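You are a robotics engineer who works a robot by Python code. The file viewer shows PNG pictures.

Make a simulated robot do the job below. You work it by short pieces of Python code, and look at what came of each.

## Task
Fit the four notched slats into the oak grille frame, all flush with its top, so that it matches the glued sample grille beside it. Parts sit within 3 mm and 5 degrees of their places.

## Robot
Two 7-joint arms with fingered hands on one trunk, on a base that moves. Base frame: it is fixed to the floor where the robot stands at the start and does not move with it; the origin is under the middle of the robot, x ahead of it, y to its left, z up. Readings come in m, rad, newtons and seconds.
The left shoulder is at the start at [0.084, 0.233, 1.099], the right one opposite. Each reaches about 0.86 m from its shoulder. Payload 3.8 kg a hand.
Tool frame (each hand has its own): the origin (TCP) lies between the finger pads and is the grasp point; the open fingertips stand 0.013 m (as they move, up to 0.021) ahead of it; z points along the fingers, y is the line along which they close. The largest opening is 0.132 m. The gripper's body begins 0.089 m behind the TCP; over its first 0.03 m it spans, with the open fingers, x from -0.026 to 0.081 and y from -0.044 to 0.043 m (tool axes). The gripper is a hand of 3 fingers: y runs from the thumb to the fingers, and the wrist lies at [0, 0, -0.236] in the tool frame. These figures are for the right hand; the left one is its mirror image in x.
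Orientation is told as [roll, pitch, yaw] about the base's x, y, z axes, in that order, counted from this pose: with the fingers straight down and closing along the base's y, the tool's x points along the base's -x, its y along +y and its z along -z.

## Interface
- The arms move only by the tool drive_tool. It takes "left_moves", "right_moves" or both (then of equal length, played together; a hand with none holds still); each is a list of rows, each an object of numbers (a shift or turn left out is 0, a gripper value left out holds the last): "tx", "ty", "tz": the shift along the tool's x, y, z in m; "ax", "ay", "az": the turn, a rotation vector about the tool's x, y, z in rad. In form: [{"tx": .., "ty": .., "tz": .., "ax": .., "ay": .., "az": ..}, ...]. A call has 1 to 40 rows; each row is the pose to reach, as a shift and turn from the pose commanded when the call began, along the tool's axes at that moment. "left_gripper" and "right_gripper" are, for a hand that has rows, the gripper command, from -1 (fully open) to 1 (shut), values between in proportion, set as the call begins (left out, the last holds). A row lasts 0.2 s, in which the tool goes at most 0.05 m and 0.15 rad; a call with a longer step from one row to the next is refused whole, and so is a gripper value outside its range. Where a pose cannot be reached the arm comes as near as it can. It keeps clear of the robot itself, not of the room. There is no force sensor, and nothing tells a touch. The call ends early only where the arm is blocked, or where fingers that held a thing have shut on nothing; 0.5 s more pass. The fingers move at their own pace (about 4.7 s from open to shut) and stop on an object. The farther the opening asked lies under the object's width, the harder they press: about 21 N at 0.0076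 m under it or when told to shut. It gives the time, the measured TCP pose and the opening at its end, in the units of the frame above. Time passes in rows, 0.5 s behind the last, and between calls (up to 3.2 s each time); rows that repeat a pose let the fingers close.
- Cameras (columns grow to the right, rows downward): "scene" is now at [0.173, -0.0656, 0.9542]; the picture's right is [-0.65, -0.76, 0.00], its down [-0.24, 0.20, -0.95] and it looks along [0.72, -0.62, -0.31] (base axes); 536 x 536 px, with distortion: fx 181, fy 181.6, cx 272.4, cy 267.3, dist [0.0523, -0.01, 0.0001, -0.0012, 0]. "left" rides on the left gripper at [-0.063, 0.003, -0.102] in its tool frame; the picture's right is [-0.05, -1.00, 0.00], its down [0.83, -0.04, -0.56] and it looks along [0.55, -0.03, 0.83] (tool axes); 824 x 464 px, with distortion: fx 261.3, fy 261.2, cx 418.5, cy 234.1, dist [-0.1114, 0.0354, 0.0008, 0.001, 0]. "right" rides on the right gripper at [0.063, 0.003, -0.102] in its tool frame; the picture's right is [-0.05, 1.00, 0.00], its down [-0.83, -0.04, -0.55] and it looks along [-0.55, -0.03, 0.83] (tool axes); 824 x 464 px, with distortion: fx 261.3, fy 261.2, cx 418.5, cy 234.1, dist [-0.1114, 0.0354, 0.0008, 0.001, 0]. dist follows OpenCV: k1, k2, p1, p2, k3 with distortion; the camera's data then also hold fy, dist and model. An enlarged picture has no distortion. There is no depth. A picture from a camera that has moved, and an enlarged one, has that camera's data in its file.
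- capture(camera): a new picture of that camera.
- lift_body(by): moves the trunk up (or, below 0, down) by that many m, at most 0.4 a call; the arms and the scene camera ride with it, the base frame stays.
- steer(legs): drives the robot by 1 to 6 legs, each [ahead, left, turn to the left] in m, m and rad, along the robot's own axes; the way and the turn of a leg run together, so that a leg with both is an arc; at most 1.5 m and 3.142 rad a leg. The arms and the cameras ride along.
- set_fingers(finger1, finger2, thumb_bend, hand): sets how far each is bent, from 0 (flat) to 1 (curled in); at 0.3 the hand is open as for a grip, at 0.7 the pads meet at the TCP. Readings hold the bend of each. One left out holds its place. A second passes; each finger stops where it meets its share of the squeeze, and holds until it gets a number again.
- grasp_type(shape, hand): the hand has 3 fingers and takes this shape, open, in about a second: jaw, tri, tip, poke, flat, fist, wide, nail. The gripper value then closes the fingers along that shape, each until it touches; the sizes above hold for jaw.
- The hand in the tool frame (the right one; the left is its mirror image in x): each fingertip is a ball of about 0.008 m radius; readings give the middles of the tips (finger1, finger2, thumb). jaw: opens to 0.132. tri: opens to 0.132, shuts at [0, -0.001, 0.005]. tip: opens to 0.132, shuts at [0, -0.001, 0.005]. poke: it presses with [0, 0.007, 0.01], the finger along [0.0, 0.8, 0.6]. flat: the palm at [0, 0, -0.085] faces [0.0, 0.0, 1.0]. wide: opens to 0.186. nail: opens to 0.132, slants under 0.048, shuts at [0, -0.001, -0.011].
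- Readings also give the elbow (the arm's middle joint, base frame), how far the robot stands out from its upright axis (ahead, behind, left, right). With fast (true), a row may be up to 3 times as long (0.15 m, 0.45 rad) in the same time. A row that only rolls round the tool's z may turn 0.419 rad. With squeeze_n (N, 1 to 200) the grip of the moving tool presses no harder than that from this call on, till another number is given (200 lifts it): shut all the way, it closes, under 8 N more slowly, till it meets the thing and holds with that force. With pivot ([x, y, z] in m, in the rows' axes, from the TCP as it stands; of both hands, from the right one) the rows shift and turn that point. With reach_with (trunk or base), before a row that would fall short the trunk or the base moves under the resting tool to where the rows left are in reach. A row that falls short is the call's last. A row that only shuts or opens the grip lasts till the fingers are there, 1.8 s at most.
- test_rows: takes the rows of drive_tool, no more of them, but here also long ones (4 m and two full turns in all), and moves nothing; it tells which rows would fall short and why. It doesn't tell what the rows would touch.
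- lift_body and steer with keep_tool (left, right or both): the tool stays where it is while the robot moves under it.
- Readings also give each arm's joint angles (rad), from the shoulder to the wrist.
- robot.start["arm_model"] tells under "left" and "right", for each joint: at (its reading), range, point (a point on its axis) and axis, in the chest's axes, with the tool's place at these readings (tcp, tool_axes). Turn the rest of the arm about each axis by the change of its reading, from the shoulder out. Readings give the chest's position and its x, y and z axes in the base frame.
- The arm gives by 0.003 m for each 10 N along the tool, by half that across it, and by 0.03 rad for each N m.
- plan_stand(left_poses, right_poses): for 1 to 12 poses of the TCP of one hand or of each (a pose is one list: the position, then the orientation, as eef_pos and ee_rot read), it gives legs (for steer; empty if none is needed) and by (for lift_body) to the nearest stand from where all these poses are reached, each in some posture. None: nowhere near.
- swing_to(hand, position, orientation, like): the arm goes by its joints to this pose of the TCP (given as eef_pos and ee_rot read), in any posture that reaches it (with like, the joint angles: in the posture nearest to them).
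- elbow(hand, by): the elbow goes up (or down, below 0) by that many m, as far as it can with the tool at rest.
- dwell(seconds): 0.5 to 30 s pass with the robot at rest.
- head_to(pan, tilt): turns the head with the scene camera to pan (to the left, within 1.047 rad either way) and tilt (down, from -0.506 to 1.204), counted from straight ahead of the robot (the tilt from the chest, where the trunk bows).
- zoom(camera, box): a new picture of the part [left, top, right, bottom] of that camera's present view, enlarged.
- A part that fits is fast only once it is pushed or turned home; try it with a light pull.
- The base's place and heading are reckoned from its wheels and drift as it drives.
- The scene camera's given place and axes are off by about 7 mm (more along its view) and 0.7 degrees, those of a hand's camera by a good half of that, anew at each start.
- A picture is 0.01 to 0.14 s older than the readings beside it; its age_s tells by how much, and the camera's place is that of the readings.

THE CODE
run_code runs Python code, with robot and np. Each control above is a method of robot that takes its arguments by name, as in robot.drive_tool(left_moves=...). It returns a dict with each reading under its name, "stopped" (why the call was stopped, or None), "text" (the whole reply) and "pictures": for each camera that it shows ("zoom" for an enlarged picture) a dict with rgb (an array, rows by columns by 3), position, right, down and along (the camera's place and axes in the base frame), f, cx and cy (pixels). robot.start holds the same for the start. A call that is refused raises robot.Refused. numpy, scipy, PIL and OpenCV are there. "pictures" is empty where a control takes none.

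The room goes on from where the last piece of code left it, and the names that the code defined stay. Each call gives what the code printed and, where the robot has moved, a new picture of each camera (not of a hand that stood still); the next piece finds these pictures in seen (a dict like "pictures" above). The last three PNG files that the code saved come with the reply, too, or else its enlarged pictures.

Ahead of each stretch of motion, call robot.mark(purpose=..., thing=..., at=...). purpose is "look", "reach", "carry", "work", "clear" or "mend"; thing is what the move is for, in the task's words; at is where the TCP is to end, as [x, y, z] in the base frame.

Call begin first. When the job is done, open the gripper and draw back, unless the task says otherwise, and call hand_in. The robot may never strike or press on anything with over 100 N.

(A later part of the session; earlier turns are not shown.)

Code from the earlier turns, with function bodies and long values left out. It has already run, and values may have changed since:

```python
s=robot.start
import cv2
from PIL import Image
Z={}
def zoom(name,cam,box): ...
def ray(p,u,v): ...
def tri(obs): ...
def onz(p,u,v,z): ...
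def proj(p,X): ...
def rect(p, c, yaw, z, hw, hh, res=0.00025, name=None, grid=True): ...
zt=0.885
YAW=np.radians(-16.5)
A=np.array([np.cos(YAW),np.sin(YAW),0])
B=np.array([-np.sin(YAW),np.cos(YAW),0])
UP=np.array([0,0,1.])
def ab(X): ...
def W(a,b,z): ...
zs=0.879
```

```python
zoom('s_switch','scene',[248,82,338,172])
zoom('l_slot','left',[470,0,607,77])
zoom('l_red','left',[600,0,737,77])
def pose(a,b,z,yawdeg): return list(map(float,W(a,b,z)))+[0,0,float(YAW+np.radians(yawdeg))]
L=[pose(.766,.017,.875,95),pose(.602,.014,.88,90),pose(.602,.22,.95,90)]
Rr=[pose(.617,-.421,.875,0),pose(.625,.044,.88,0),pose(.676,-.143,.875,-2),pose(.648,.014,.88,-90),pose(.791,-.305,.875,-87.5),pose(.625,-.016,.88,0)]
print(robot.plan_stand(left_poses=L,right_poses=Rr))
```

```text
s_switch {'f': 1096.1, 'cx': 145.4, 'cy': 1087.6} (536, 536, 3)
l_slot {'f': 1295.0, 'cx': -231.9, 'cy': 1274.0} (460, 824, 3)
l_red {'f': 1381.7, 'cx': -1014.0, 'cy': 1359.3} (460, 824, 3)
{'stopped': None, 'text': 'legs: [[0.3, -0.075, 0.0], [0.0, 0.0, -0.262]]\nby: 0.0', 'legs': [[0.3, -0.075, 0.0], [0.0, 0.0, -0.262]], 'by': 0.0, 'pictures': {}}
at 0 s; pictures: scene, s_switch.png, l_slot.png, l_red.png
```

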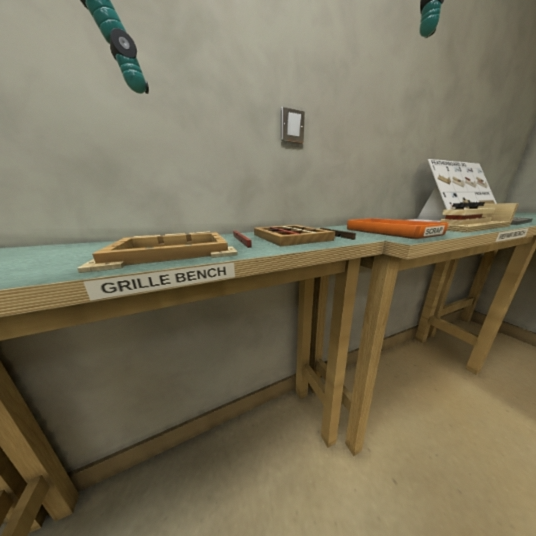

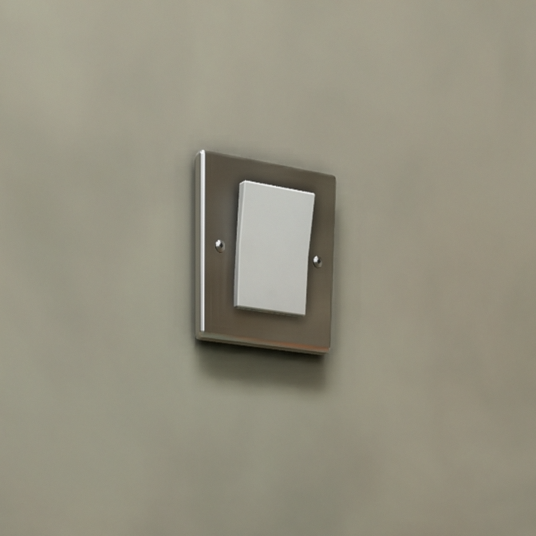

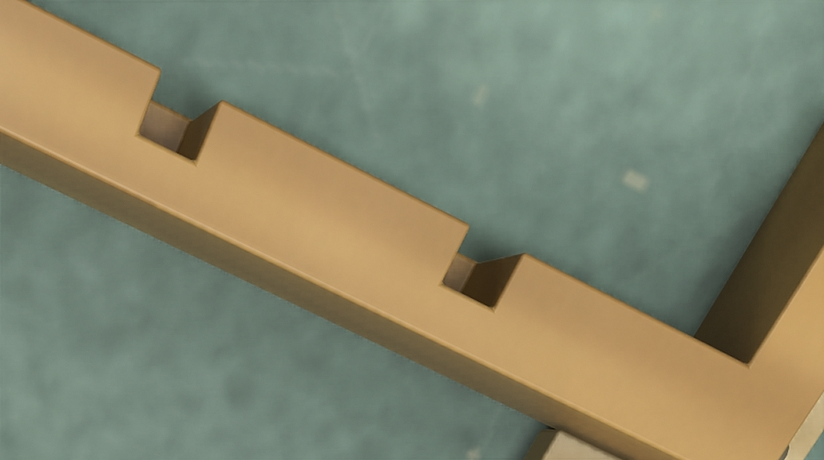

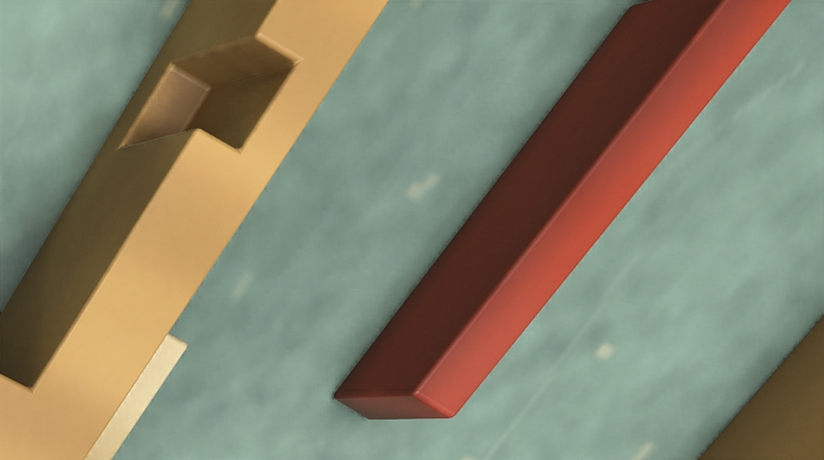

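```python
from scipy.spatial.transform import Rotation as Rot
from scipy.optimize import least_squares
def ona(p,u,v,a):
    o,d=ray(p,u,v);return o+d*(a-o@A)/(d@A)
print(ab(np.array([ona(Z['s_switch'],*q,0.84) for q in [(203,150),(203,340),(337,177),(331,352),(219,245),(317,261)]])))
for n,p,z in [('l_slot',[(160,69),(222,101)],zt),('l_slot',[(137,133),(196,163)],zt),('l_slot',[(469,226),(525,254)],zt),('l_slot',[(160,69),(469,226)],zt),('l_red',[(414,393),(454,417)],zs),('l_red',[(197,128),(257,36)],zt)]:
    print(n,np.linalg.norm(onz(Z[n],*p[0],z)-onz(Z[n],*p[1],z)))
R0=np.diag([-1.,1,-1])
def Rof(rpy): return Rot.from_euler('xyz',rpy).as_matrix()@R0
def rpyof(R): return Rot.from_matrix(R@R0.T).as_euler('xyz')
AM=s['arm_model']
def fk(h,q):
    m=AM[h];R=np.eye(3);t=np.zeros(3);pts=[];axs=[]
    for i in range(7):
        p=np.array(m['point'][i]);a=np.array(m['axis'][i]);a=a/np.linalg.norm(a)
        pts.append(R@p+t);axs.append(R@a)
        Ri=Rot.from_rotvec(a*(q[i]-m['at'][i])).as_matrix()
        t=t+R@(p-Ri@p);R=R@Ri
    return R@np.array(m['tcp'])+t,R@np.array(m['tool_axes']).T,np.array(pts),np.array(axs)
Cp=np.array(s['chest position']);CR=np.array(s['chest axes']).T
for h in('left','right'):
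    t,R,pts,_=fk(h,s[h+'_joint angles']);print(CR@t+Cp,'\n',CR@R,'\n',pts@CR.T+Cp)
def ik(h,P,R,q0,Cp,CR,w=0.002):
    lo,hi=np.array(AM[h]['range']).T
    def f(q):
        t,Rr,_,_=fk(h,q)
        return np.r_[CR@t+Cp-P,0.3*Rot.from_matrix(CR@Rr@R.T).as_rotvec(),w*(q-q0)]
    r=least_squares(f,np.clip(q0,lo+.031,hi-.031),bounds=(lo+.03,hi-.03))
    return r.x,np.linalg.norm(r.fun[:6])
for (ba,bb,dz) in [(0.17,0,0),(0.22,0,0),(0.22,-0.04,0),(0.2,-0.04,0.08)]:
    Rz=Rot.from_euler('z',YAW).as_matrix();cp=W(ba,bb,dz)+Rz@Cp;cr=Rz@CR
    print(ba,bb,dz)
    for h,PP in(('left',L),('right',Rr)):
        q=np.array(s[h+'_joint angles'])
        for p in PP:
            q,e=ik(h,np.array(p[:3]),Rof(p[3:]),q,cp,cr)
            print(' ',h,ab(p[:3]),round(np.degrees(p[5]-YAW)),q.round(2),round(e,4),ab(cr@fk(h,q)[2][3]+cp).round(2))
```

```text
[[ 0.84   -0.3392  1.2565]
 [ 0.84   -0.3408  1.167 ]
 [ 0.84   -0.4259  1.2581]
 [ 0.84   -0.4272  1.1709]
 [ 0.84   -0.3501  1.2142]
 [ 0.84   -0.4148  1.2156]]
l_slot 0.011653356598503414
l_slot 0.011289112065289528
l_slot 0.011585822515075854
l_slot 0.060356900385977866
l_red 0.009639360272201114
l_red 0.011320547960909717
[ 0.4374 -0.0474  1.0706] 
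 [[-1.     -0.0007  0.0014]
 [-0.0008  1.     -0.0002]
 [-0.0014 -0.0002 -1.    ]] 
 [[ 0.0576  0.1738  1.0751]
 [ 0.0849  0.2324  1.0992]
 [ 0.1734  0.2423  1.137 ]
 [ 0.3807  0.2364  1.2307]
 [ 0.417   0.1491  1.2626]
 [ 0.4371 -0.0474  1.3068]
 [ 0.4371 -0.0474  1.2518]]
[ 0.2858 -0.3349  1.149 ] 
 [[-1.      0.0013  0.0025]
 [ 0.0012  1.     -0.0008]
 [-0.0025 -0.0008 -1.    ]] 
 [[ 0.0576 -0.174   1.0751]
 [ 0.0766 -0.2404  1.0755]
 [ 0.0775 -0.3268  1.1188]
 [ 0.0992 -0.5183  1.2399]
 [ 0.1645 -0.473   1.3003]
 [ 0.2851 -0.3348  1.3854]
 [ 0.2853 -0.3348  1.3303]]
0.17 0 0
  left [0.766 0.017 0.875] 95 [ 2.09  0.59 -1.48  1.14 -1.39  1.49  1.07] 0.0 [0.58 0.25 1.13]
  left [0.602 0.014 0.88 ] 90 [ 2.12  0.79 -1.45  1.9  -1.41  1.43  1.55] 0.0 [0.57 0.31 1.15]
  left [0.602 0.22  0.95 ] 90 [ 2.11  1.45 -1.38  2.11 -1.27  1.54  1.13] 0.0 [0.45 0.48 1.19]
  right [ 0.617 -0.421  0.875] 0 [ 0.84  1.59 -0.25  1.87 -1.53  1.68  2.11] 0.0 [ 0.35 -0.55  1.08]
  right [0.625 0.044 0.88 ] 0 [ 2.43  0.59 -1.83  1.66 -1.13  1.15  2.97] 0.0002 [ 0.55 -0.22  1.23]
  right [ 0.676 -0.143  0.875] -2 [ 2.37  1.05 -1.95  1.81 -1.21  1.16  2.68] 0.0 [ 0.52 -0.37  1.22]
  right [0.648 0.014 0.88 ] -90 [ 2.23  0.69 -1.61  1.65  1.84 -1.34  1.39] 0.0001 [ 0.57 -0.27  1.18]
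  right [ 0.791 -0.305  0.875] -88 [ 2.04  1.16 -1.64  1.24  1.85 -1.41  0.44] 0.0 [ 0.52 -0.42  1.15]
  right [ 0.625 -0.016  0.88 ] 0 [ 2.16  0.79 -1.51  1.81  1.76 -1.39 -0.11] 0.0 [ 0.56 -0.3   1.16]
0.22 0 0
  left [0.766 0.017 0.875] 95 [ 2.09  0.69 -1.47  1.42 -1.4   1.46  1.26] 0.0 [0.62 0.28 1.14]
  left [0.602 0.014 0.88 ] 90 [ 2.13  0.8  -1.44  2.07 -1.42  1.41  1.71] 0.0 [0.61 0.31 1.16]
  left [0.602 0.22  0.95 ] 90 [ 2.13  1.53 -1.36  2.29 -1.23  1.53  1.23] 0.0 [0.48 0.49 1.19]
  right [ 0.617 -0.421  0.875] 0 [ 0.38  1.68  0.16  2.03 -1.47  1.6   2.15] 0.0 [ 0.35 -0.56  1.1 ]
  right [0.625 0.044 0.88 ] 0 [ 1.66  0.4  -0.83  1.7  -1.84  1.98  2.97] 0.0475 [ 0.61 -0.23  0.99]
  right [ 0.676 -0.143  0.875] -2 [ 1.46  0.9  -0.68  2.   -1.72  1.98  2.89] 0.0 [ 0.57 -0.4   1.  ]
  right [0.648 0.014 0.88 ] -90 [ 0.74 -0.19  0.16  2.1  -2.83  1.98  2.97] 0.2635 [ 0.39 -0.16  0.78]
  right [ 0.791 -0.305  0.875] -88 [ 1.76  0.58  0.06  0.44 -2.83  1.98  2.97] 0.1029 [ 0.62 -0.3   1.06]
  right [ 0.625 -0.016  0.88 ] 0 [ 1.58  0.59 -0.79  1.88 -1.77  1.98  2.97] 0.0436 [ 0.61 -0.3   0.99]
0.22 -0.04 0
  left [0.766 0.017 0.875] 95 [ 2.07  0.8  -1.46  1.51 -1.41  1.46  1.23] 0.0 [0.62 0.27 1.14]
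  left [0.602 0.014 0.88 ] 90 [ 2.1   0.93 -1.44  2.15 -1.43  1.42  1.67] 0.0 [0.6  0.31 1.16]
  left [0.602 0.22  0.95 ] 90 [ 2.1   1.65 -1.37  2.29 -1.23  1.53  1.1 ] 0.0 [0.44 0.47 1.19]
  right [ 0.617 -0.421  0.875] 0 [ 0.65  1.7  -0.12  2.11 -1.45  1.57  2.28] 0.0 [ 0.37 -0.59  1.11]
  right [0.625 0.044 0.88 ] 0 [ 2.68  0.41 -2.04  1.71 -0.85  0.91  2.97] 0.0002 [ 0.56 -0.2   1.28]
  right [ 0.676 -0.143  0.875] -2 [ 2.67  0.87 -2.28  1.96 -1.01  0.87  2.75] 0.0 [ 0.55 -0.35  1.29]
  right [0.648 0.014 0.88 ] -90 [ 2.94  0.23 -2.54  2.08  0.79  0.07  2.97] 0.109 [ 0.5  -0.14  1.32]
  right [ 0.791 -0.305  0.875] -88 [ 2.4   1.16 -2.17  1.54  2.08 -1.14  0.57] 0.0001 [ 0.55 -0.44  1.22]
  right [ 0.625 -0.016  0.88 ] 0 [ 2.47  0.66 -1.83  1.89  1.96 -1.1  -0.01] 0.0 [ 0.6  -0.29  1.24]
0.2 -0.04 0.08
  left [0.766 0.017 0.875] 95 [ 1.93  0.72 -1.48  1.39 -1.52  1.37  1.17] 0.0 [0.6  0.26 1.17]
  left [0.602 0.014 0.88 ] 90 [ 1.92  0.87 -1.49  2.07 -1.63  1.37  1.63] 0.0 [0.59 0.31 1.18]
  left [0.602 0.22  0.95 ] 90 [ 1.91  1.58 -1.44  2.27 -1.44  1.38  1.11] 0.0 [0.44 0.47 1.24]
  right [ 0.617 -0.421  0.875] 0 [ 0.71  1.51 -0.31  2.04 -1.68  1.54  2.27] 0.0 [ 0.37 -0.59  1.12]
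  right [0.625 0.044 0.88 ] 0 [ 1.5   0.21 -0.84  1.59 -2.15  1.98  2.97] 0.0088 [ 0.56 -0.23  1.01]
  right [ 0.676 -0.143  0.875] -2 [ 1.31  0.67 -0.67  1.85 -2.03  1.98  2.78] 0.0 [ 0.54 -0.39  1.01]
  right [0.648 0.014 0.88 ] -90 [ 0.89 -0.16  0.16  1.76 -2.83  1.98  2.97] 0.2401 [ 0.41 -0.2   0.87]
  right [ 0.791 -0.305  0.875] -88 [ 1.34  0.44  0.19  1.04 -2.83  1.98  2.97] 0.0779 [ 0.55 -0.34  1.  ]
  right [ 0.625 -0.016  0.88 ] 0 [ 1.45  0.39 -0.83  1.77 -2.07  1.98  2.97] 0.0113 [ 0.57 -0.29  1.  ]
at 0 s; pictures: none, as the robot has not moved
```

```python
robot.mark(purpose='reach',thing='pale notched slat',at=[float(x) for x in W(0.627,-0.088,1.07)])
r=robot.steer(legs=[[0.184,-0.065,-0.287]])
print(r['text'])
robot.mark(purpose='look',thing='oak grille frame',at=r['left_eef_pos'])
r=robot.head_to(pan=-0.08,tilt=0.25)
print(r['text'])
st=r
```

```text
clock: 1.9
left_eef_pos: [0.5752, -0.2589, 1.0689]
left_ee_rot: [0.0, -0.002, -0.285]
left_grip_width: 0.1322
left_shape: jaw
left_bend: [0.3, 0.3, 0.3]
left_fingertips: [[-0.012, 0.0736, 0.0049], [0.0118, 0.0738, 0.0044], [0.0004, -0.0753, 0.0043]]
left_joint angles: [2.381, 0.625, -1.201, 1.494, -1.18, 1.791, -0.101]
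left_elbow: [0.5996, 0.0291, 1.23]
right_eef_pos: [0.3478, -0.4917, 1.1479]
right_ee_rot: [0.0, 0.001, -0.286]
right_grip_width: 0.1319
right_shape: jaw
right_bend: [0.3, 0.3, 0.3]
right_fingertips: [[0.0122, 0.0748, 0.005], [-0.0123, 0.0738, 0.0044], [0.0004, -0.0745, 0.0039]]
right_joint angles: [0.979, 2.098, 0.29, 2.002, -0.716, 2.004, 2.424]
right_elbow: [0.1126, -0.6153, 1.2367]
trunk travel left (down, up): [-0.383, 0.098]
robot x, y, heading: [0.1704, -0.0906, -0.291]
stands out: [0.525, 0.28, 0.31, 0.595]
chest position: [0.2061, -0.1014, 1.0841]
chest axes: [[0.8631, -0.254, -0.4366], [0.2824, 0.9593, 0.0001], [0.4188, -0.1234, 0.8997]]
head pan, tilt: [-0.705, 0.316]
clock: 3.3
left_eef_pos: [0.5749, -0.2589, 1.0694]
left_ee_rot: [0.0, -0.002, -0.285]
left_grip_width: 0.1322
left_shape: jaw
left_bend: [0.3, 0.3, 0.3]
left_fingertips: [[-0.012, 0.0736, 0.0049], [0.0118, 0.0738, 0.0044], [0.0004, -0.0753, 0.0043]]
left_joint angles: [2.381, 0.625, -1.201, 1.494, -1.178, 1.791, -0.101]
left_elbow: [0.5991, 0.029, 1.2307]
right_eef_pos: [0.3474, -0.4916, 1.1482]
right_ee_rot: [0.0, -0.001, -0.286]
right_grip_width: 0.1319
right_shape: jaw
right_bend: [0.3, 0.3, 0.3]
right_fingertips: [[0.0122, 0.0748, 0.005], [-0.0123, 0.0738, 0.0044], [0.0004, -0.0745, 0.0039]]
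right_joint angles: [0.979, 2.098, 0.29, 2.0, -0.716, 2.004, 2.424]
right_elbow: [0.1126, -0.6153, 1.2367]
trunk travel left (down, up): [-0.383, 0.098]
robot x, y, heading: [0.1708, -0.0909, -0.291]
stands out: [0.524, 0.28, 0.31, 0.595]
chest position: [0.2058, -0.1013, 1.0842]
chest axes: [[0.8633, -0.2544, -0.436], [0.2827, 0.9592, 0.0], [0.4182, -0.1232, 0.9]]
head pan, tilt: [-0.082, 0.25]
at 3 s; pictures: scene, right, left
```

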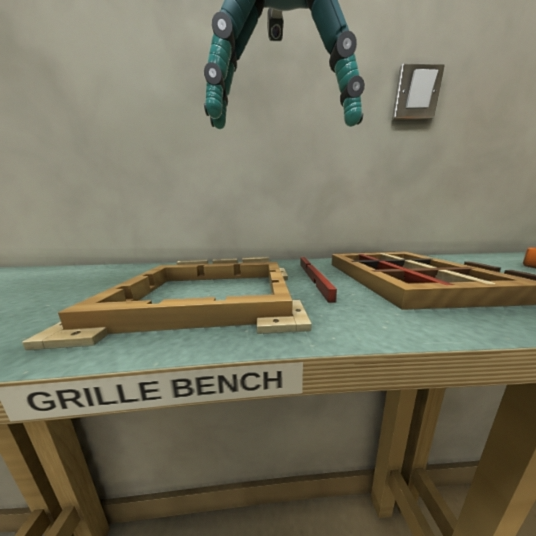

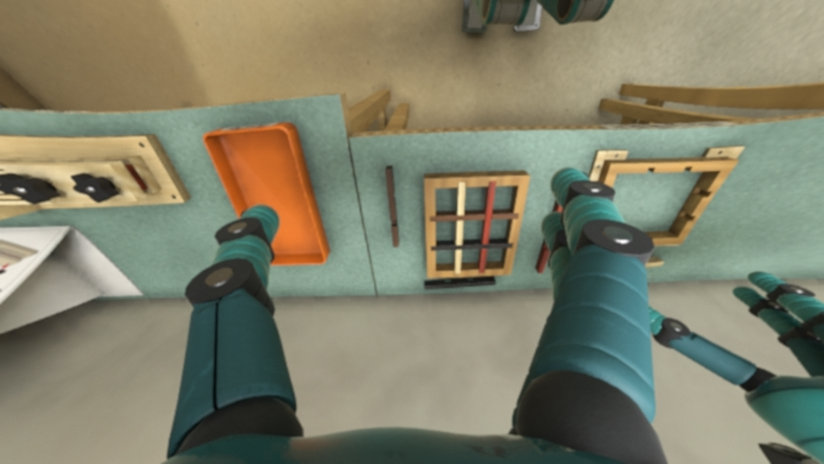

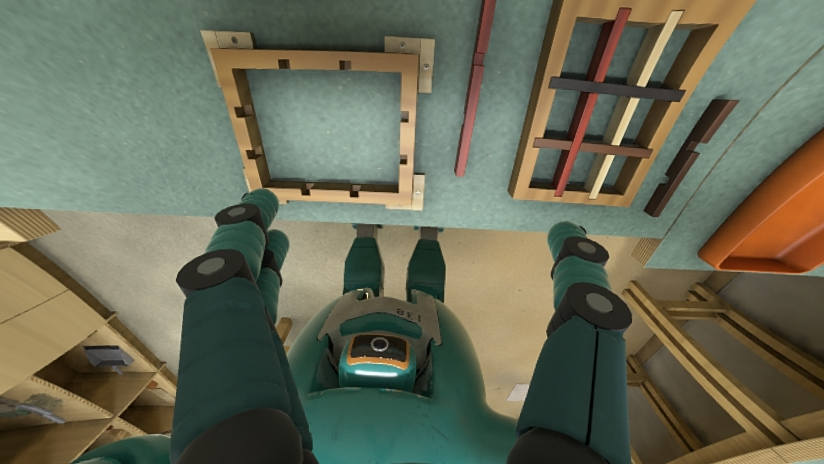

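```python
from scipy.ndimage import map_coordinates, gaussian_filter
def T_(R,t): T=np.eye(4);T[:3,:3]=R;T[:3,3]=t;return T
def dT(x): return T_(Rot.from_rotvec(x[3:6]).as_matrix(),x[:3])
def tf(T,P): return np.asarray(P)@T[:3,:3].T+T[:3,3]
inv=np.linalg.inv
TB=T_(np.array([A,B,UP]).T,np.zeros(3))
def Tb(a,b,z,yaw=0,rx=0,ry=0): return TB@T_(Rot.from_euler('xyz',[rx,ry,yaw],degrees=True).as_matrix(),[a,b,z])
def show(T,ref=TB):
    M=inv(ref)@T;return 'pos %s mm rot %s deg'%((M[:3,3]*1000).round(2),Rot.from_matrix(M[:3,:3]).as_euler('xyz',degrees=True).round(2))
def voxmodel(xs,ys,zs_,inside):
    G=[np.array(sorted(xs)),np.array(sorted(ys)),np.array(sorted(zs_))]
    C=[(g[1:]+g[:-1])/2 for g in G]
    occ=np.zeros([len(c)+2 for c in C],bool);boxes=[]
    for i,x in enumerate(C[0]):
        for j,y in enumerate(C[1]):
            for k,z in enumerate(C[2]):
                if inside(x,y,z):
                    occ[i+1,j+1,k+1]=1;boxes.append([[G[0][i],G[1][j],G[2][k]],[G[0][i+1],G[1][j+1],G[2][k+1]]])
    E=[]
    for ax in range(3):
        o1,o2=[d for d in range(3) if d!=ax];O=np.transpose(occ,(ax,o1,o2))
        for j in range(len(G[o1])):
            for k in range(len(G[o2])):
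                for i in range(len(C[ax])):
                    q=O[i+1,j:j+2,k:k+2]
                    if q.sum()==1:
                        p0=np.zeros(3);p0[o1]=G[o1][j];p0[o2]=G[o2][k];p1=p0.copy();p0[ax]=G[ax][i];p1[ax]=G[ax][i+1]
                        jj,kk=np.argwhere(q)[0];n1=np.zeros(3);n2=np.zeros(3);n1[o1]=1-2*jj;n2[o2]=1-2*kk
                        if E and np.allclose(E[-1][1],p0) and np.allclose(E[-1][2],n1) and np.allclose(E[-1][3],n2): E[-1][1]=p1
                        else: E.append([p0,p1,n1,n2])
    return dict(E=np.array(E),boxes=np.array(boxes))
def pm(*v): return [s_*x for x in v for s_ in(1,-1)]
def frame_model(ha=.08,hb=.1,rw=.016,sw=.0112,sd=.0086,pa=.023,pb=.03,H=.024,D=.018):
    def ins(x,y,z):
        x=abs(x);y=abs(y)
        if x<ha-rw and y<hb-rw: return False
        if z>-D and ((abs(x-pa)<sw/2 and y<hb-rw+sd) or (abs(y-pb)<sw/2 and x<ha-rw+sd)): return False
        return True
    return voxmodel(pm(ha,ha-rw,ha-rw+sd,pa-sw/2,pa+sw/2),pm(hb,hb-rw,hb-rw+sd,pb-sw/2,pb+sw/2),[0,-D,-H],ins)
def slat_model(hl,pn,neg,pos,w=.010,H=.018,nw=.0112,nd=.009):
    # x along the slat, origin in the middle of its top; neg/pos: notch 'u' or 'd'
    def ins(x,y,z):
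        if abs(abs(x)-pn)<nw/2:
            k=pos if x>0 else neg
            return z<-nd if k=='u' else z>-nd
        return True
    return voxmodel(pm(hl,pn-nw/2,pn+nw/2),pm(w/2),[0,-nd,-H],ins)
def samples(m,step=.002,margin=.0015):
    I=[];S=[]
    for i,e in enumerate(m['E']):
        l=np.linalg.norm(e[1]-e[0]);n=max(3,int((l-2*margin)/step)) if l>0.025 else max(3,int((l-2*margin)/(step/2)))
        for t in np.linspace(margin/l,1-margin/l,n): I.append(i);S.append(t)
    return np.array(I),np.array(S)
def pts(m,I,S): E=m['E'];return E[I,0]+S[:,None]*(E[I,1]-E[I,0])
def occluded(boxes,P,o):
    d=o-P;d=np.where(abs(d)<1e-12,1e-12,d)
    t0=(boxes[None,:,0]-P[:,None])/d[:,None];t1=(boxes[None,:,1]-P[:,None])/d[:,None]
    tn=np.minimum(t0,t1).max(-1);tx=np.maximum(t0,t1).min(-1)
    return ((tx>np.maximum(tn,0))&(tn<1)).any(1)
def prep(p):
    if '_g' not in p:
        im=p['rgb'].astype(np.float32);g=gaussian_filter(im,(1,1,0));p['_g']=g
        teal=(g[...,0]<0.55*g[...,1])&(g[...,2]>0.75*g[...,1])&(g[...,1]>25)
        p['_m']=cv2.dilate(cv2.morphologyEx(teal.astype(np.uint8),cv2.MORPH_OPEN,np.ones((7,7))),np.ones((13,13)))>0
    return p['_g'],p['_m']
def measure(p,m,T,rad,others=(),sel=None,thr=3.0,step=.002):
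    I,S=samples(m,step);E=m['E'];P=pts(m,I,S);o=tf(inv(T),p['position'])
    Pe=P+5e-5*(E[I,2]+E[I,3])
    ok=~occluded(m['boxes'],Pe,o)
    for m2,T2 in others: ok&=~occluded(m2['boxes']+np.array([[-7e-4],[7e-4]]),tf(inv(T2)@T,Pe),tf(inv(T2),p['position']))
    if sel is not None: ok&=sel(P)
    X=tf(T,P);dep=(X-p['position'])@p['along'];ok&=dep>0.02
    uv=proj(p,X);uv2=proj(p,tf(T,pts(m,I,S+0.01)));t=uv2-uv;t/=np.linalg.norm(t,axis=1,keepdims=True)+1e-12;n=np.c_[-t[:,1],t[:,0]]
    g,mask=prep(p);H_,W_=mask.shape
    rp=np.maximum(rad*p['f']/np.maximum(dep,.02),2.5)
    ok&=(uv[:,0]>rp+3)&(uv[:,0]<W_-rp-4)&(uv[:,1]>rp+3)&(uv[:,1]<H_-rp-4)
    out=[]
    for k in np.where(ok)[0]:
        if mask[int(uv[k,1]),int(uv[k,0])]: continue
        ss=np.arange(-rp[k]-1,rp[k]+1.01,0.5)
        q=uv[k]+ss[:,None,None]*n[k]+np.array([-2,0,2.])[None,:,None]*t[k]
        pr=np.stack([map_coordinates(g[...,c],[q[...,1],q[...,0]],order=1).mean(1) for c in range(3)],-1)
        gr=np.linalg.norm(pr[2:]-pr[:-2],axis=1);j=int(np.argmax(gr*(1-0.3*(ss[1:-1]/rp[k])**2)))
        while 0<j<len(gr)-1 and max(gr[j-1],gr[j+1])>gr[j]: j+=1 if gr[j+1]>gr[j-1] else -1
        if j==0 or j==len(gr)-1 or gr[j]<thr: continue
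        off=ss[j+1]+0.25*(gr[j-1]-gr[j+1])/(gr[j-1]-2*gr[j]+gr[j+1]-1e-9)
        out.append([I[k],S[k],*(uv[k]+off*n[k]),*n[k],dep[k]/p['f']])
    return np.array(out).reshape(-1,7)
def resid(p,m,T,M):
    if len(M)==0: return np.zeros(0)
    uv=proj(p,tf(T,pts(m,M[:,0].astype(int),M[:,1])));return ((uv-M[:,2:4])*M[:,4:6]).sum(1)*M[:,6]*1000
def fit(ps,m,T,rads=(.004,.002,.001,.0007),dof=(0,1,2,3,4,5),others=(),sel=None,prior=0.01,verbose=True,thr=3.0):
    dof=list(dof);T0=T.copy();x=np.zeros(len(dof));sc=np.array([1e-3]*3+[1e-2]*3)
    def mk(x): y=np.zeros(6);y[dof]=x;return T0@dT(y*sc)
    for rad in rads:
        Ms=[measure(p,m,mk(x),rad,others,sel,thr) for p in ps]
        f=lambda x:np.concatenate([resid(p,m,mk(x),M) for p,M in zip(ps,Ms)]+[prior*x])
        r=least_squares(f,x,loss='cauchy',f_scale=max(0.12,rad*200),diff_step=None);x=r.x
    if verbose: print('  n',[len(M) for M in Ms],'med %.3f mm'%np.median(abs(r.fun)),show(mk(x)))
    return mk(x),Ms
def overlay(p,mts,name=None,scale=1):
    im=cv2.resize(p['rgb'],None,fx=scale,fy=scale,interpolation=cv2.INTER_CUBIC) if scale!=1 else p['rgb'].copy()
    for m,T in mts:
        I,S=samples(m,.001,.0002);E=m['E'];P=pts(m,I,S);Pe=P+5e-5*(E[I,2]+E[I,3]);ok=np.ones(len(P),bool)
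        for m2,T2 in mts: ok&=~occluded(m2['boxes'],tf(inv(T2)@T,Pe),tf(inv(T2),p['position']))
        X=tf(T,P);ok&=(X-p['position'])@p['along']>0.02
        for u,v in (proj(p,X[ok])+.5)*scale-.5:
            if 0<=u<im.shape[1]-1 and 0<=v<im.shape[0]-1: im[int(round(v)),int(round(u))]=(0,0,255) if im[int(round(v)),int(round(u))].mean()>90 else (0,255,255)
    if name: Image.fromarray(im).save(name+'.png')
    return im
def zm(cam,box): return robot.zoom(camera=cam,box=[int(v) for v in box])['pictures']['zoom']
FM=frame_model()
V1=dict(left=[zm('left',b) for b in ([195,25,335,115],[305,25,445,115],[215,120,355,215],[305,120,445,215],[180,25,460,215])],
        right=[zm('right',[575,135,760,270])],scene=[zm('scene',[40,220,190,370]),zm('scene',[170,210,320,360])])
top=lambda P:P[:,2]>-0.0185
TF0=Tb(.6245,.014,.885)
F1={}
for c in V1:
    print(c);F1[c],Ms=fit(V1[c],FM,TF0,rads=(.006,.005,.003,.002,.001,.0007),sel=top)
    overlay(V1[c][-1],[(FM,F1[c])],'o_'+c)
```

```text
left
  n [125, 117, 141, 165, 565] med 0.187 mm pos [624.6   17.57 879.77] mm rot [ 2.92  0.03 -0.11] deg
right
  n [610] med 0.095 mm pos [622.42  15.72 882.73] mm rot [ 0.02 -0.2  -0.21] deg
scene
  n [190, 419] med 0.141 mm pos [629.4   19.28 883.01] mm rot [-0.99  0.19 -1.02] deg
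at 3 s; pictures: o_left.png, o_right.png, o_scene.png
```

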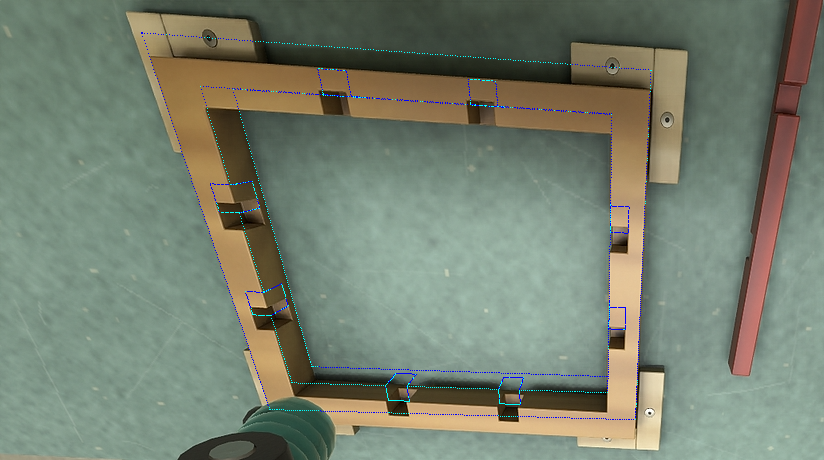

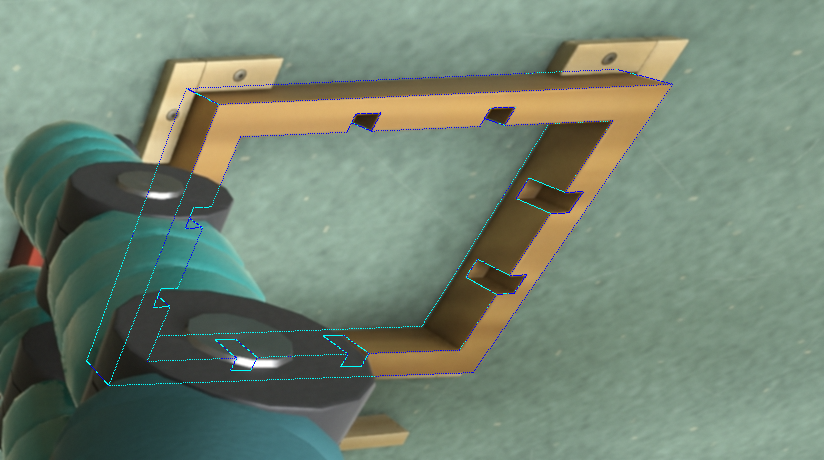

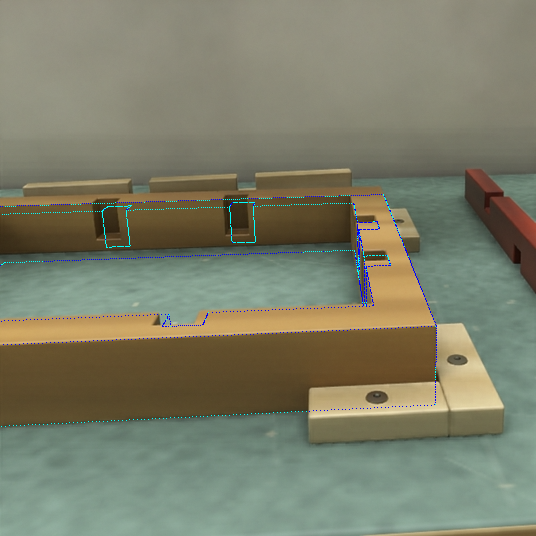

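```python
def pnp(obs,T0,w=(0.01,0.01,0.01,1,1,1)):
    f=lambda x:np.concatenate([proj(p,tf(T0@dT(x),np.array(P)))-np.array(q) for p,P,q in obs]+[np.array(w)*x*100])
    return T0@dT(least_squares(f,np.zeros(6)).x)
p=V1['left'][-1]
Tl=pnp([(p,(.08,.1,0),(149,57)),(p,(.08,-.1,0),(648,88)),(p,(-.08,-.1,0),(635,438)),(p,(-.064,.084,0),(293,396))],TF0)
p=V1['scene'][-1]
Ts=pnp([(p,(-.08,-.1,0),(436,324)),(p,(.08,-.1,0),(382,187)),(p,(.064,.0356,0),(95,202)),(p,(-.064,-.0244,0),(160,314)),(p,(.064,-.084,-.024),(353,243))],TF0)
for c,T in(('left',Tl),('scene',Ts)):
    print(c,show(T));F1[c],Ms=fit(V1[c],FM,T,rads=(.002,.001,.0007),sel=top)
    overlay(V1[c][-1],[(FM,F1[c])],'o_'+c)
# refine the sizes (outer length held)
names=['ha','rw','sw','sd','pa','pb','H','D'];d0=np.array([.08,.016,.0112,.0086,.023,.03,.024,.018])
for c in V1:
    Ms=[measure(p,FM,F1[c],.0008,sel=lambda P:(P[:,2]>-0.0185)|((abs(P[:,0])<.07)&(abs(P[:,1])<.09))) for p in V1[c]]
    def f(x):
        m=frame_model(**dict(zip(names,d0+x[6:]*1e-3)));T=F1[c]@dT(x[:6]*1e-3)
        return np.concatenate([resid(p,m,T,M) for p,M in zip(V1[c],Ms)]+[0.01*x])
    r=least_squares(f,np.zeros(14),loss='cauchy',f_scale=.12)
    print(c,dict(zip(names,(d0*1000+r.x[6:]).round(2))),show(F1[c]@dT(r.x[:6]*1e-3)),np.median(abs(r.fun)))
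overlay(V1['left'][1],[(FM,F1['left'])],'o_l1');
```

```text
left pos [617.53  17.98 884.59] mm rot [0.04 0.52 0.16] deg
  n [275, 221, 335, 379, 971] med 0.127 mm pos [617.46  17.33 885.5 ] mm rot [-0.18  0.08 -0.1 ] deg
scene pos [623.95  20.35 886.95] mm rot [-0.98 -0.74 -0.97] deg
  n [396, 603] med 0.100 mm pos [622.71  20.95 887.49] mm rot [-0.86 -0.78 -0.66] deg
left {'ha': np.float64(80.1), 'rw': np.float64(15.77), 'sw': np.float64(11.32), 'sd': np.float64(8.49), 'pa': np.float64(23.03), 'pb': np.float64(30.04), 'H': np.float64(23.5), 'D': np.float64(18.06)} pos [617.32  17.54 884.88] mm rot [-0.09 -0.01 -0.12] deg 0.08139327346513686
right {'ha': np.float64(80.03), 'rw': np.float64(15.88), 'sw': np.float64(10.81), 'sd': np.float64(8.31), 'pa': np.float64(23.06), 'pb': np.float64(30.01), 'H': np.float64(23.49), 'D': np.float64(18.43)} pos [622.57  16.02 882.48] mm rot [ 0.03 -0.21 -0.19] deg 0.06320510511426344
scene {'ha': np.float64(79.62), 'rw': np.float64(15.92), 'sw': np.float64(11.1), 'sd': np.float64(8.45), 'pa': np.float64(23.07), 'pb': np.float64(29.95), 'H': np.float64(23.64), 'D': np.float64(18.29)} pos [622.68  20.92 887.45] mm rot [-0.84 -0.84 -0.67] deg 0.09591637405062682
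at 3 s; pictures: o_left.png, o_scene.png, o_l1.png
```

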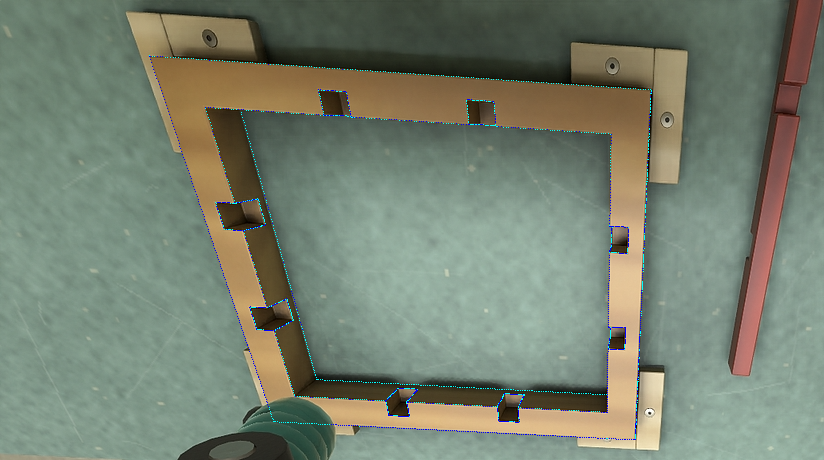

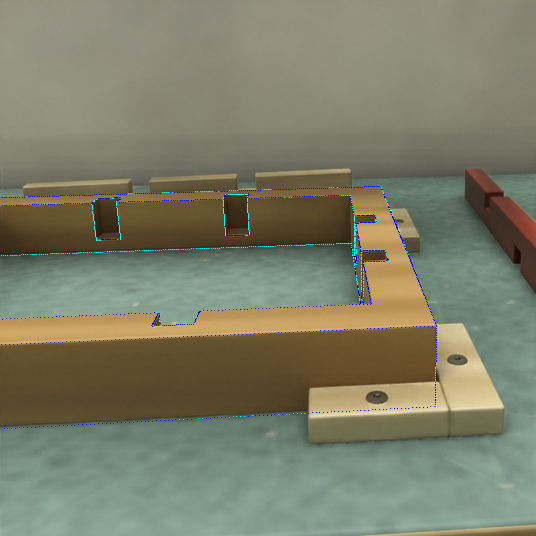

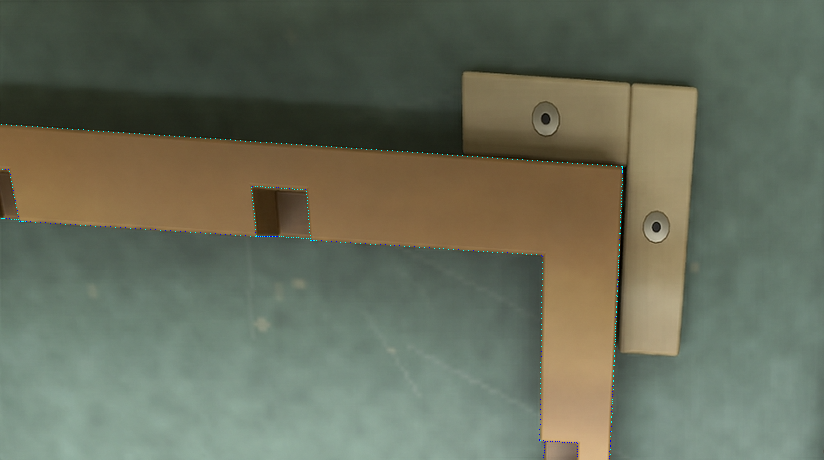

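```python
FM=frame_model(rw=.0159,sw=.0111,sd=.0084,H=.0238,D=.0181)
fsel=lambda P:(P[:,2]>-0.0185)|((abs(P[:,0])<.07)&(abs(P[:,1])<.09))
for c in V1: F1[c],_=fit(V1[c],FM,F1[c],rads=(.001,.0007),sel=fsel)
TF=Tb(.620,.0168,.884,-0.15)
F0r,_=fit([Z['r_frame'],Z['r_red']],FM,TF0,rads=(.002,.001,.0008),sel=fsel)
p=Z['s_frame']
F0s=pnp([(p,(-.08,.1,0),(63,279)),(p,(-.08,-.1,0),(465,241)),(p,(.08,-.1,0),(431,212)),(p,(.08,.1,0),(155,230))],TF0)
F0s,_=fit([p],FM,F0s,rads=(.002,.0015,.001),sel=fsel)
SM=dict(pale=slat_model(.092,.03,'u','u'),red=slat_model(.092,.03,'d','u'),brown=slat_model(.072,.023,'d','u'),black=slat_model(.072,.023,'d','d'))
init=dict(pale=(Tb(.7662,.0167,.879,95.3),['r_frame']),red=(Tb(.676,-.1436,.879,-2),['r_red','r_frame']),brown=(Tb(.6171,-.421,.879,-1),['r_brown']),black=(Tb(.7914,-.3046,.879,92.5),['r_black']))
SF={}
for n,(T,pp) in init.items():
    M=inv(F0r)@T;yaw=Rot.from_matrix(M[:3,:3]).as_euler('xyz')[2];T=F0r@T_(Rot.from_euler('z',yaw).as_matrix(),[M[0,3],M[1,3],-.006])
    T,_=fit([Z[k] for k in pp],SM[n],T,rads=(.002,.001,.0008),dof=(0,1,5),sel=(lambda P:P[:,2]>-.005) if n=='black' else None)
    SF[n]=inv(F0r)@T;print(n,show(T,F0r));overlay(Z[pp[0]],[(SM[n],T)],'o_'+n if n!='brown' else None)
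def recam(p,Tfit,Ttrue):
    C=Ttrue@inv(Tfit);q=dict(p);q['position']=tf(C,p['position'])
    for k in('right','down','along'): q[k]=C[:3,:3]@p[k]
    return q
zoom('s_switch2','scene',[372,48,462,138]);
```

```text
n [300, 222, 422, 433, 1104] med 0.101 mm pos [617.43  17.35 885.44] mm rot [-0.11  0.17 -0.1 ] deg
  n [692] med 0.101 mm pos [622.59  16.11 882.39] mm rot [ 0.06 -0.23 -0.21] deg
  n [453, 718] med 0.093 mm pos [622.77  20.96 887.5 ] mm rot [-0.86 -0.79 -0.64] deg
  n [941, 420] med 0.103 mm pos [626.84  14.74 883.24] mm rot [-0.13 -0.29 -0.17] deg
  n [866] med 0.176 mm pos [626.63  22.11 887.98] mm rot [-1.04 -0.38 -0.4 ] deg
  n [377] med 0.211 mm pos [767.15  17.51 877.94] mm rot [-0.28  0.16 94.87] deg
pale pos [140.27   3.19  -6.  ] mm rot [ 0.    0.   95.04] deg
  n [362, 359] med 0.176 mm pos [ 677.4  -143.73  877.86] mm rot [-0.12 -0.29 -2.11] deg
red pos [  51.   -158.31   -6.  ] mm rot [ 0.    0.   -1.94] deg
  n [309] med 0.208 mm pos [ 618.53 -421.94  878.22] mm rot [-0.13 -0.29 -1.04] deg
brown pos [  -7.06 -436.69   -6.  ] mm rot [ 0.    0.   -0.87] deg
  n [164] med 0.056 mm pos [ 791.39 -304.94  878.82] mm rot [-0.28  0.15 92.08] deg
black pos [ 165.46 -319.19   -6.  ] mm rot [ 0.    0.   92.24] deg
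s_switch2 {'f': 1130.7, 'cx': -591.3, 'cy': 1296.8} (536, 536, 3)
at 3 s; pictures: o_red.png, o_black.png, s_switch2.png
```

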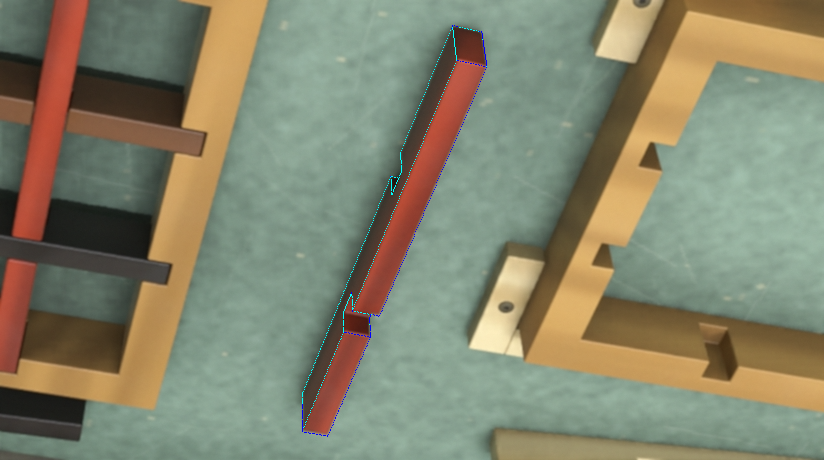

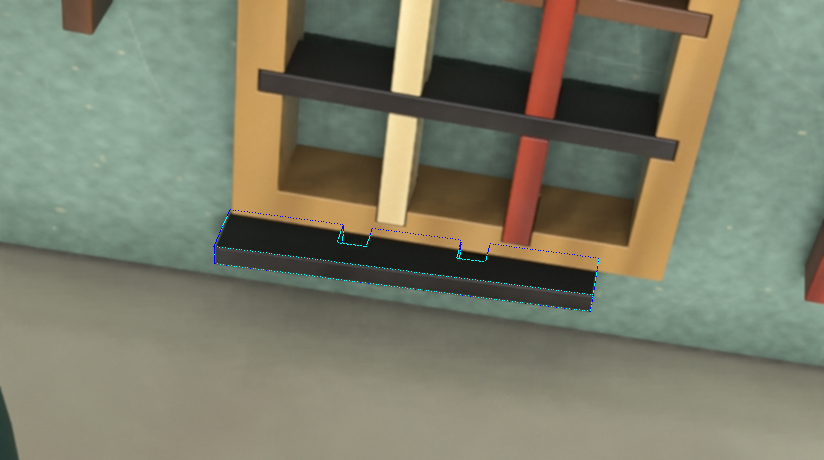

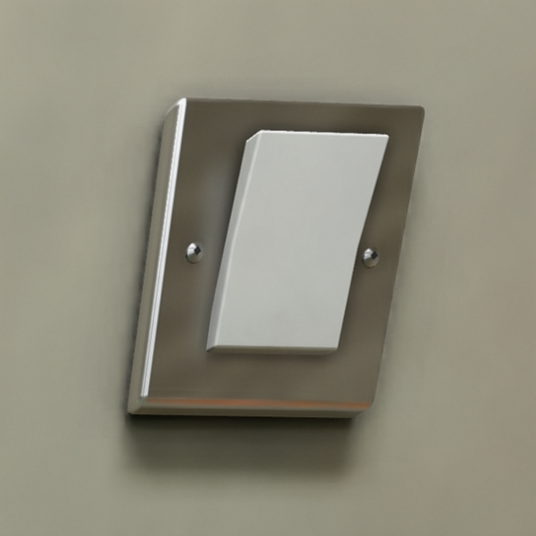

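```python
p0=recam(Z['s_switch'],F0s,TF);p1=recam(Z['s_switch2'],F1['scene'],TF)
for q0,q1 in [((219,245),(194,252)),((317,261),(371,257)),((244,181),(261,131)),((315,193),(388,136)),((305,313),(338,347)),((194,338),(127,412))]:
    X,e=tri([(p0,*q0),(p1,*q1)]);X2,e2=tri([(Z['s_switch'],*q0),(Z['s_switch2'],*q1)]);print(ab(X),e,ab(X2),e2)
for n in SF: print(n,show(TF@SF[n]))
pb=recam(Z['r_black'],F0r,TF);print('table back',ab(onz(pb,0,243,0.860)),ab(onz(pb,823,366,0.860)))
def TT(h,r=None):
    r=r or st;return T_(Rof(r[h+'_ee_rot']),r[h+'_eef_pos'])
def tool(a,b,z,yaw): return T_(Rof([0,0,YAW+np.radians(yaw)]),W(a,b,z))
FL=T_(R0,np.zeros(3))
def showt(T,ref=TB): return show(T@FL,ref)
CMD={h:TT(h) for h in('left','right')}
def row(T0,T):
    M=inv(T0)@T;v=Rot.from_matrix(M[:3,:3]).as_rotvec()
    return dict(tx=float(M[0,3]),ty=float(M[1,3]),tz=float(M[2,3]),ax=float(v[0]),ay=float(v[1]),az=float(v[2]))
def seg(T0,T1,n,ctrl=(),ease=True,rv=None):
    from math import comb
    P=[T0[:3,3],*ctrl,T1[:3,3]];k=len(P)-1;out=[]
    rv=Rot.from_matrix(T0[:3,:3].T@T1[:3,:3]).as_rotvec() if rv is None else np.array(rv)
    for i in range(1,n+1):
        t=i/n
        if ease: t=0.4*t+0.6*(3*t*t-2*t**3)
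        out.append(T_(T0[:3,:3]@Rot.from_rotvec(rv*t).as_matrix(),sum(comb(k,j)*t**j*(1-t)**(k-j)*P[j] for j in range(k+1))))
    return out
def test(h,Ts): print(robot.test_rows(**{h+'_moves':[row(CMD[h],T) for T in Ts]})['text'])
def go(h,Ts,grip=None,**kw):
    global st
    a={h+'_moves':[row(CMD[h],T) for T in Ts]}
    if grip is not None: a[h+'_gripper']=float(grip)
    st=robot.drive_tool(**a,**kw);CMD[h]=Ts[-1].copy()
    print('t',st['clock'],'stopped',st['stopped'],'\n cmd ',showt(CMD[h]),'\n meas',showt(TT(h)),'\n w',st[h+'_grip_width'],st[h+'_fingertips'],st[h+'_joint angles'],'out',st['stands out'],'chest',st['chest position'])
    return st
def gval(w): return 1-2*w/0.132
Tp=tool(.757,.020,.93,94.9)
path=seg(CMD['left'],Tp,16,ctrl=[W(.74,.02,1.03)])
test('left',path)
```

```text
[ 0.8173 -0.3504  1.1942] [0.0004, 0.0004] [ 0.7856 -0.3235  1.1914] [0.0017, 0.0017]
[ 0.8169 -0.4127  1.1941] [0.0004, 0.0004] [ 0.7848 -0.3821  1.1923] [0.0016, 0.0016]
[ 0.8057 -0.3591  1.2202] [0.0004, 0.0004] [ 0.7754 -0.3319  1.2165] [0.0018, 0.0018]
[ 0.8104 -0.4061  1.223 ] [0.0003, 0.0003] [ 0.7791 -0.3758  1.2197] [0.0017, 0.0017]
[ 0.8144 -0.4043  1.1673] [0.0005, 0.0005] [ 0.7825 -0.3744  1.1668] [0.0016, 0.0016]
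[ 0.8228 -0.3378  1.1507] [0.0004, 0.0004] [ 0.7897 -0.3115  1.1498] [0.0016, 0.0016]
pale pos [760.28  19.62 878.  ] mm rot [ 0.    0.   94.89] deg
red pos [ 670.58 -141.65  878.  ] mm rot [ 0.    0.   -2.09] deg
brown pos [ 611.79 -419.87  878.  ] mm rot [ 0.    0.   -1.02] deg
black pos [ 784.63 -302.82  878.  ] mm rot [ 0.    0.   92.09] deg
table back [ 0.8233 -0.4629  0.86  ] [ 0.8233 -0.1276  0.86  ]
every row is in reach
left fingertips at the last pose, as now bent (base frame): [[0.66, -0.169, 0.925], [0.655, -0.192, 0.925], [0.804, -0.211, 0.926]]
at 3 s; pictures: scene
```

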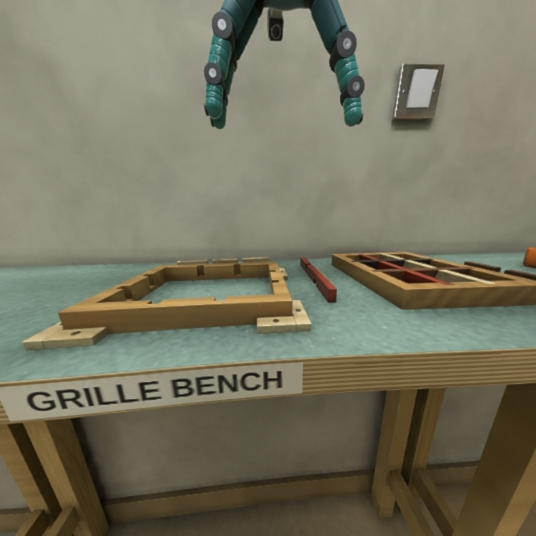

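```python
def mark(purpose,thing,T): robot.mark(purpose=purpose,thing=thing,at=[float(x) for x in T[:3,3]])
mark('reach','pale notched slat',tool(.760,.02,.876,95))
Tp=tool(.742,.019,.935,94.9)
go('left',seg(CMD['left'],Tp,18,ctrl=[W(.70,.01,1.03)]),grip=gval(.030));
```

```text
t 7.4 stopped None 
 cmd  pos [742.  19. 935.] mm rot [ 0.   0.  94.9] deg 
 meas pos [741.92  18.79 935.3 ] mm rot [ 0.06  0.06 94.94] deg 
 w 0.0304 [[-0.0123, 0.0228, 0.005], [0.0125, 0.0234, 0.0043], [-0.0001, -0.0234, 0.0041]] [2.194, 0.806, -1.48, 1.426, -1.3, 1.534, 1.166] out [0.622, 0.28, 0.376, 0.595] chest [0.2058, -0.1006, 1.0819]
at 7 s; pictures: scene, left
```

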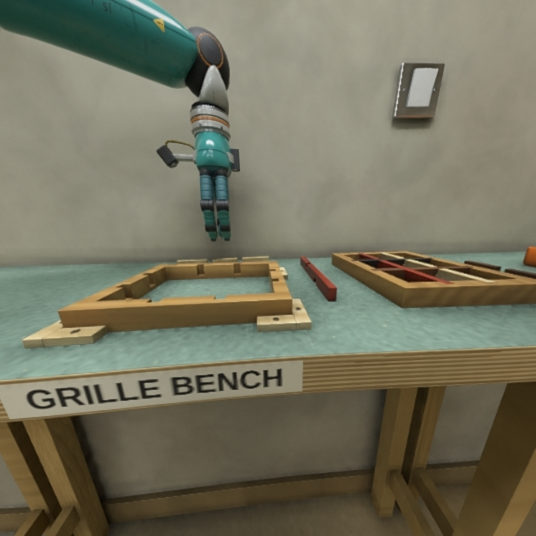

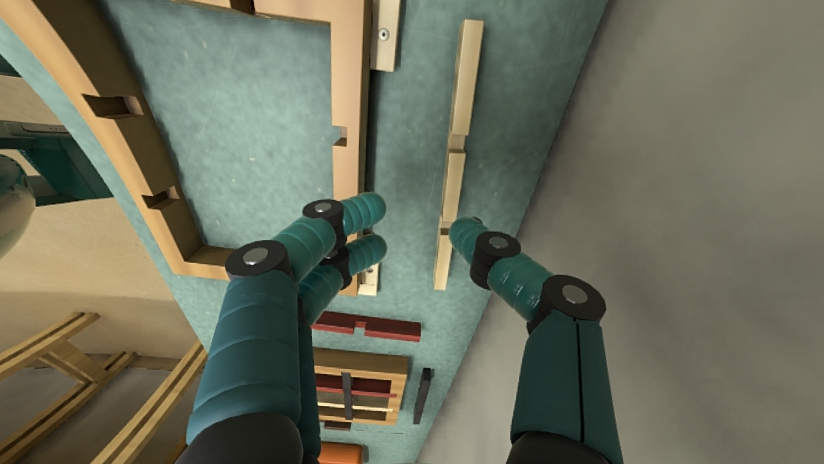

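```python
c=robot.capture(camera='right')['pictures']['right'];Image.fromarray(c['rgb']).save('rc.png')
zoom('s_wrist','scene',[130,10,290,170])
zoom('l_tips','left',[330,170,520,277])
print(Z['s_wrist']['position'],Z['s_wrist']['along'])
```

```text
s_wrist {'f': 628.4, 'cx': 475.4, 'cy': 849.5} (536, 536, 3)
l_tips {'f': 1098.5, 'cx': 383.5, 'cy': 275.9} (460, 824, 3)
[ 0.3548 -0.1535  0.9595] [ 0.9043 -0.3487 -0.2463]
at 7 s; pictures: rc.png, s_wrist.png, l_tips.png
```

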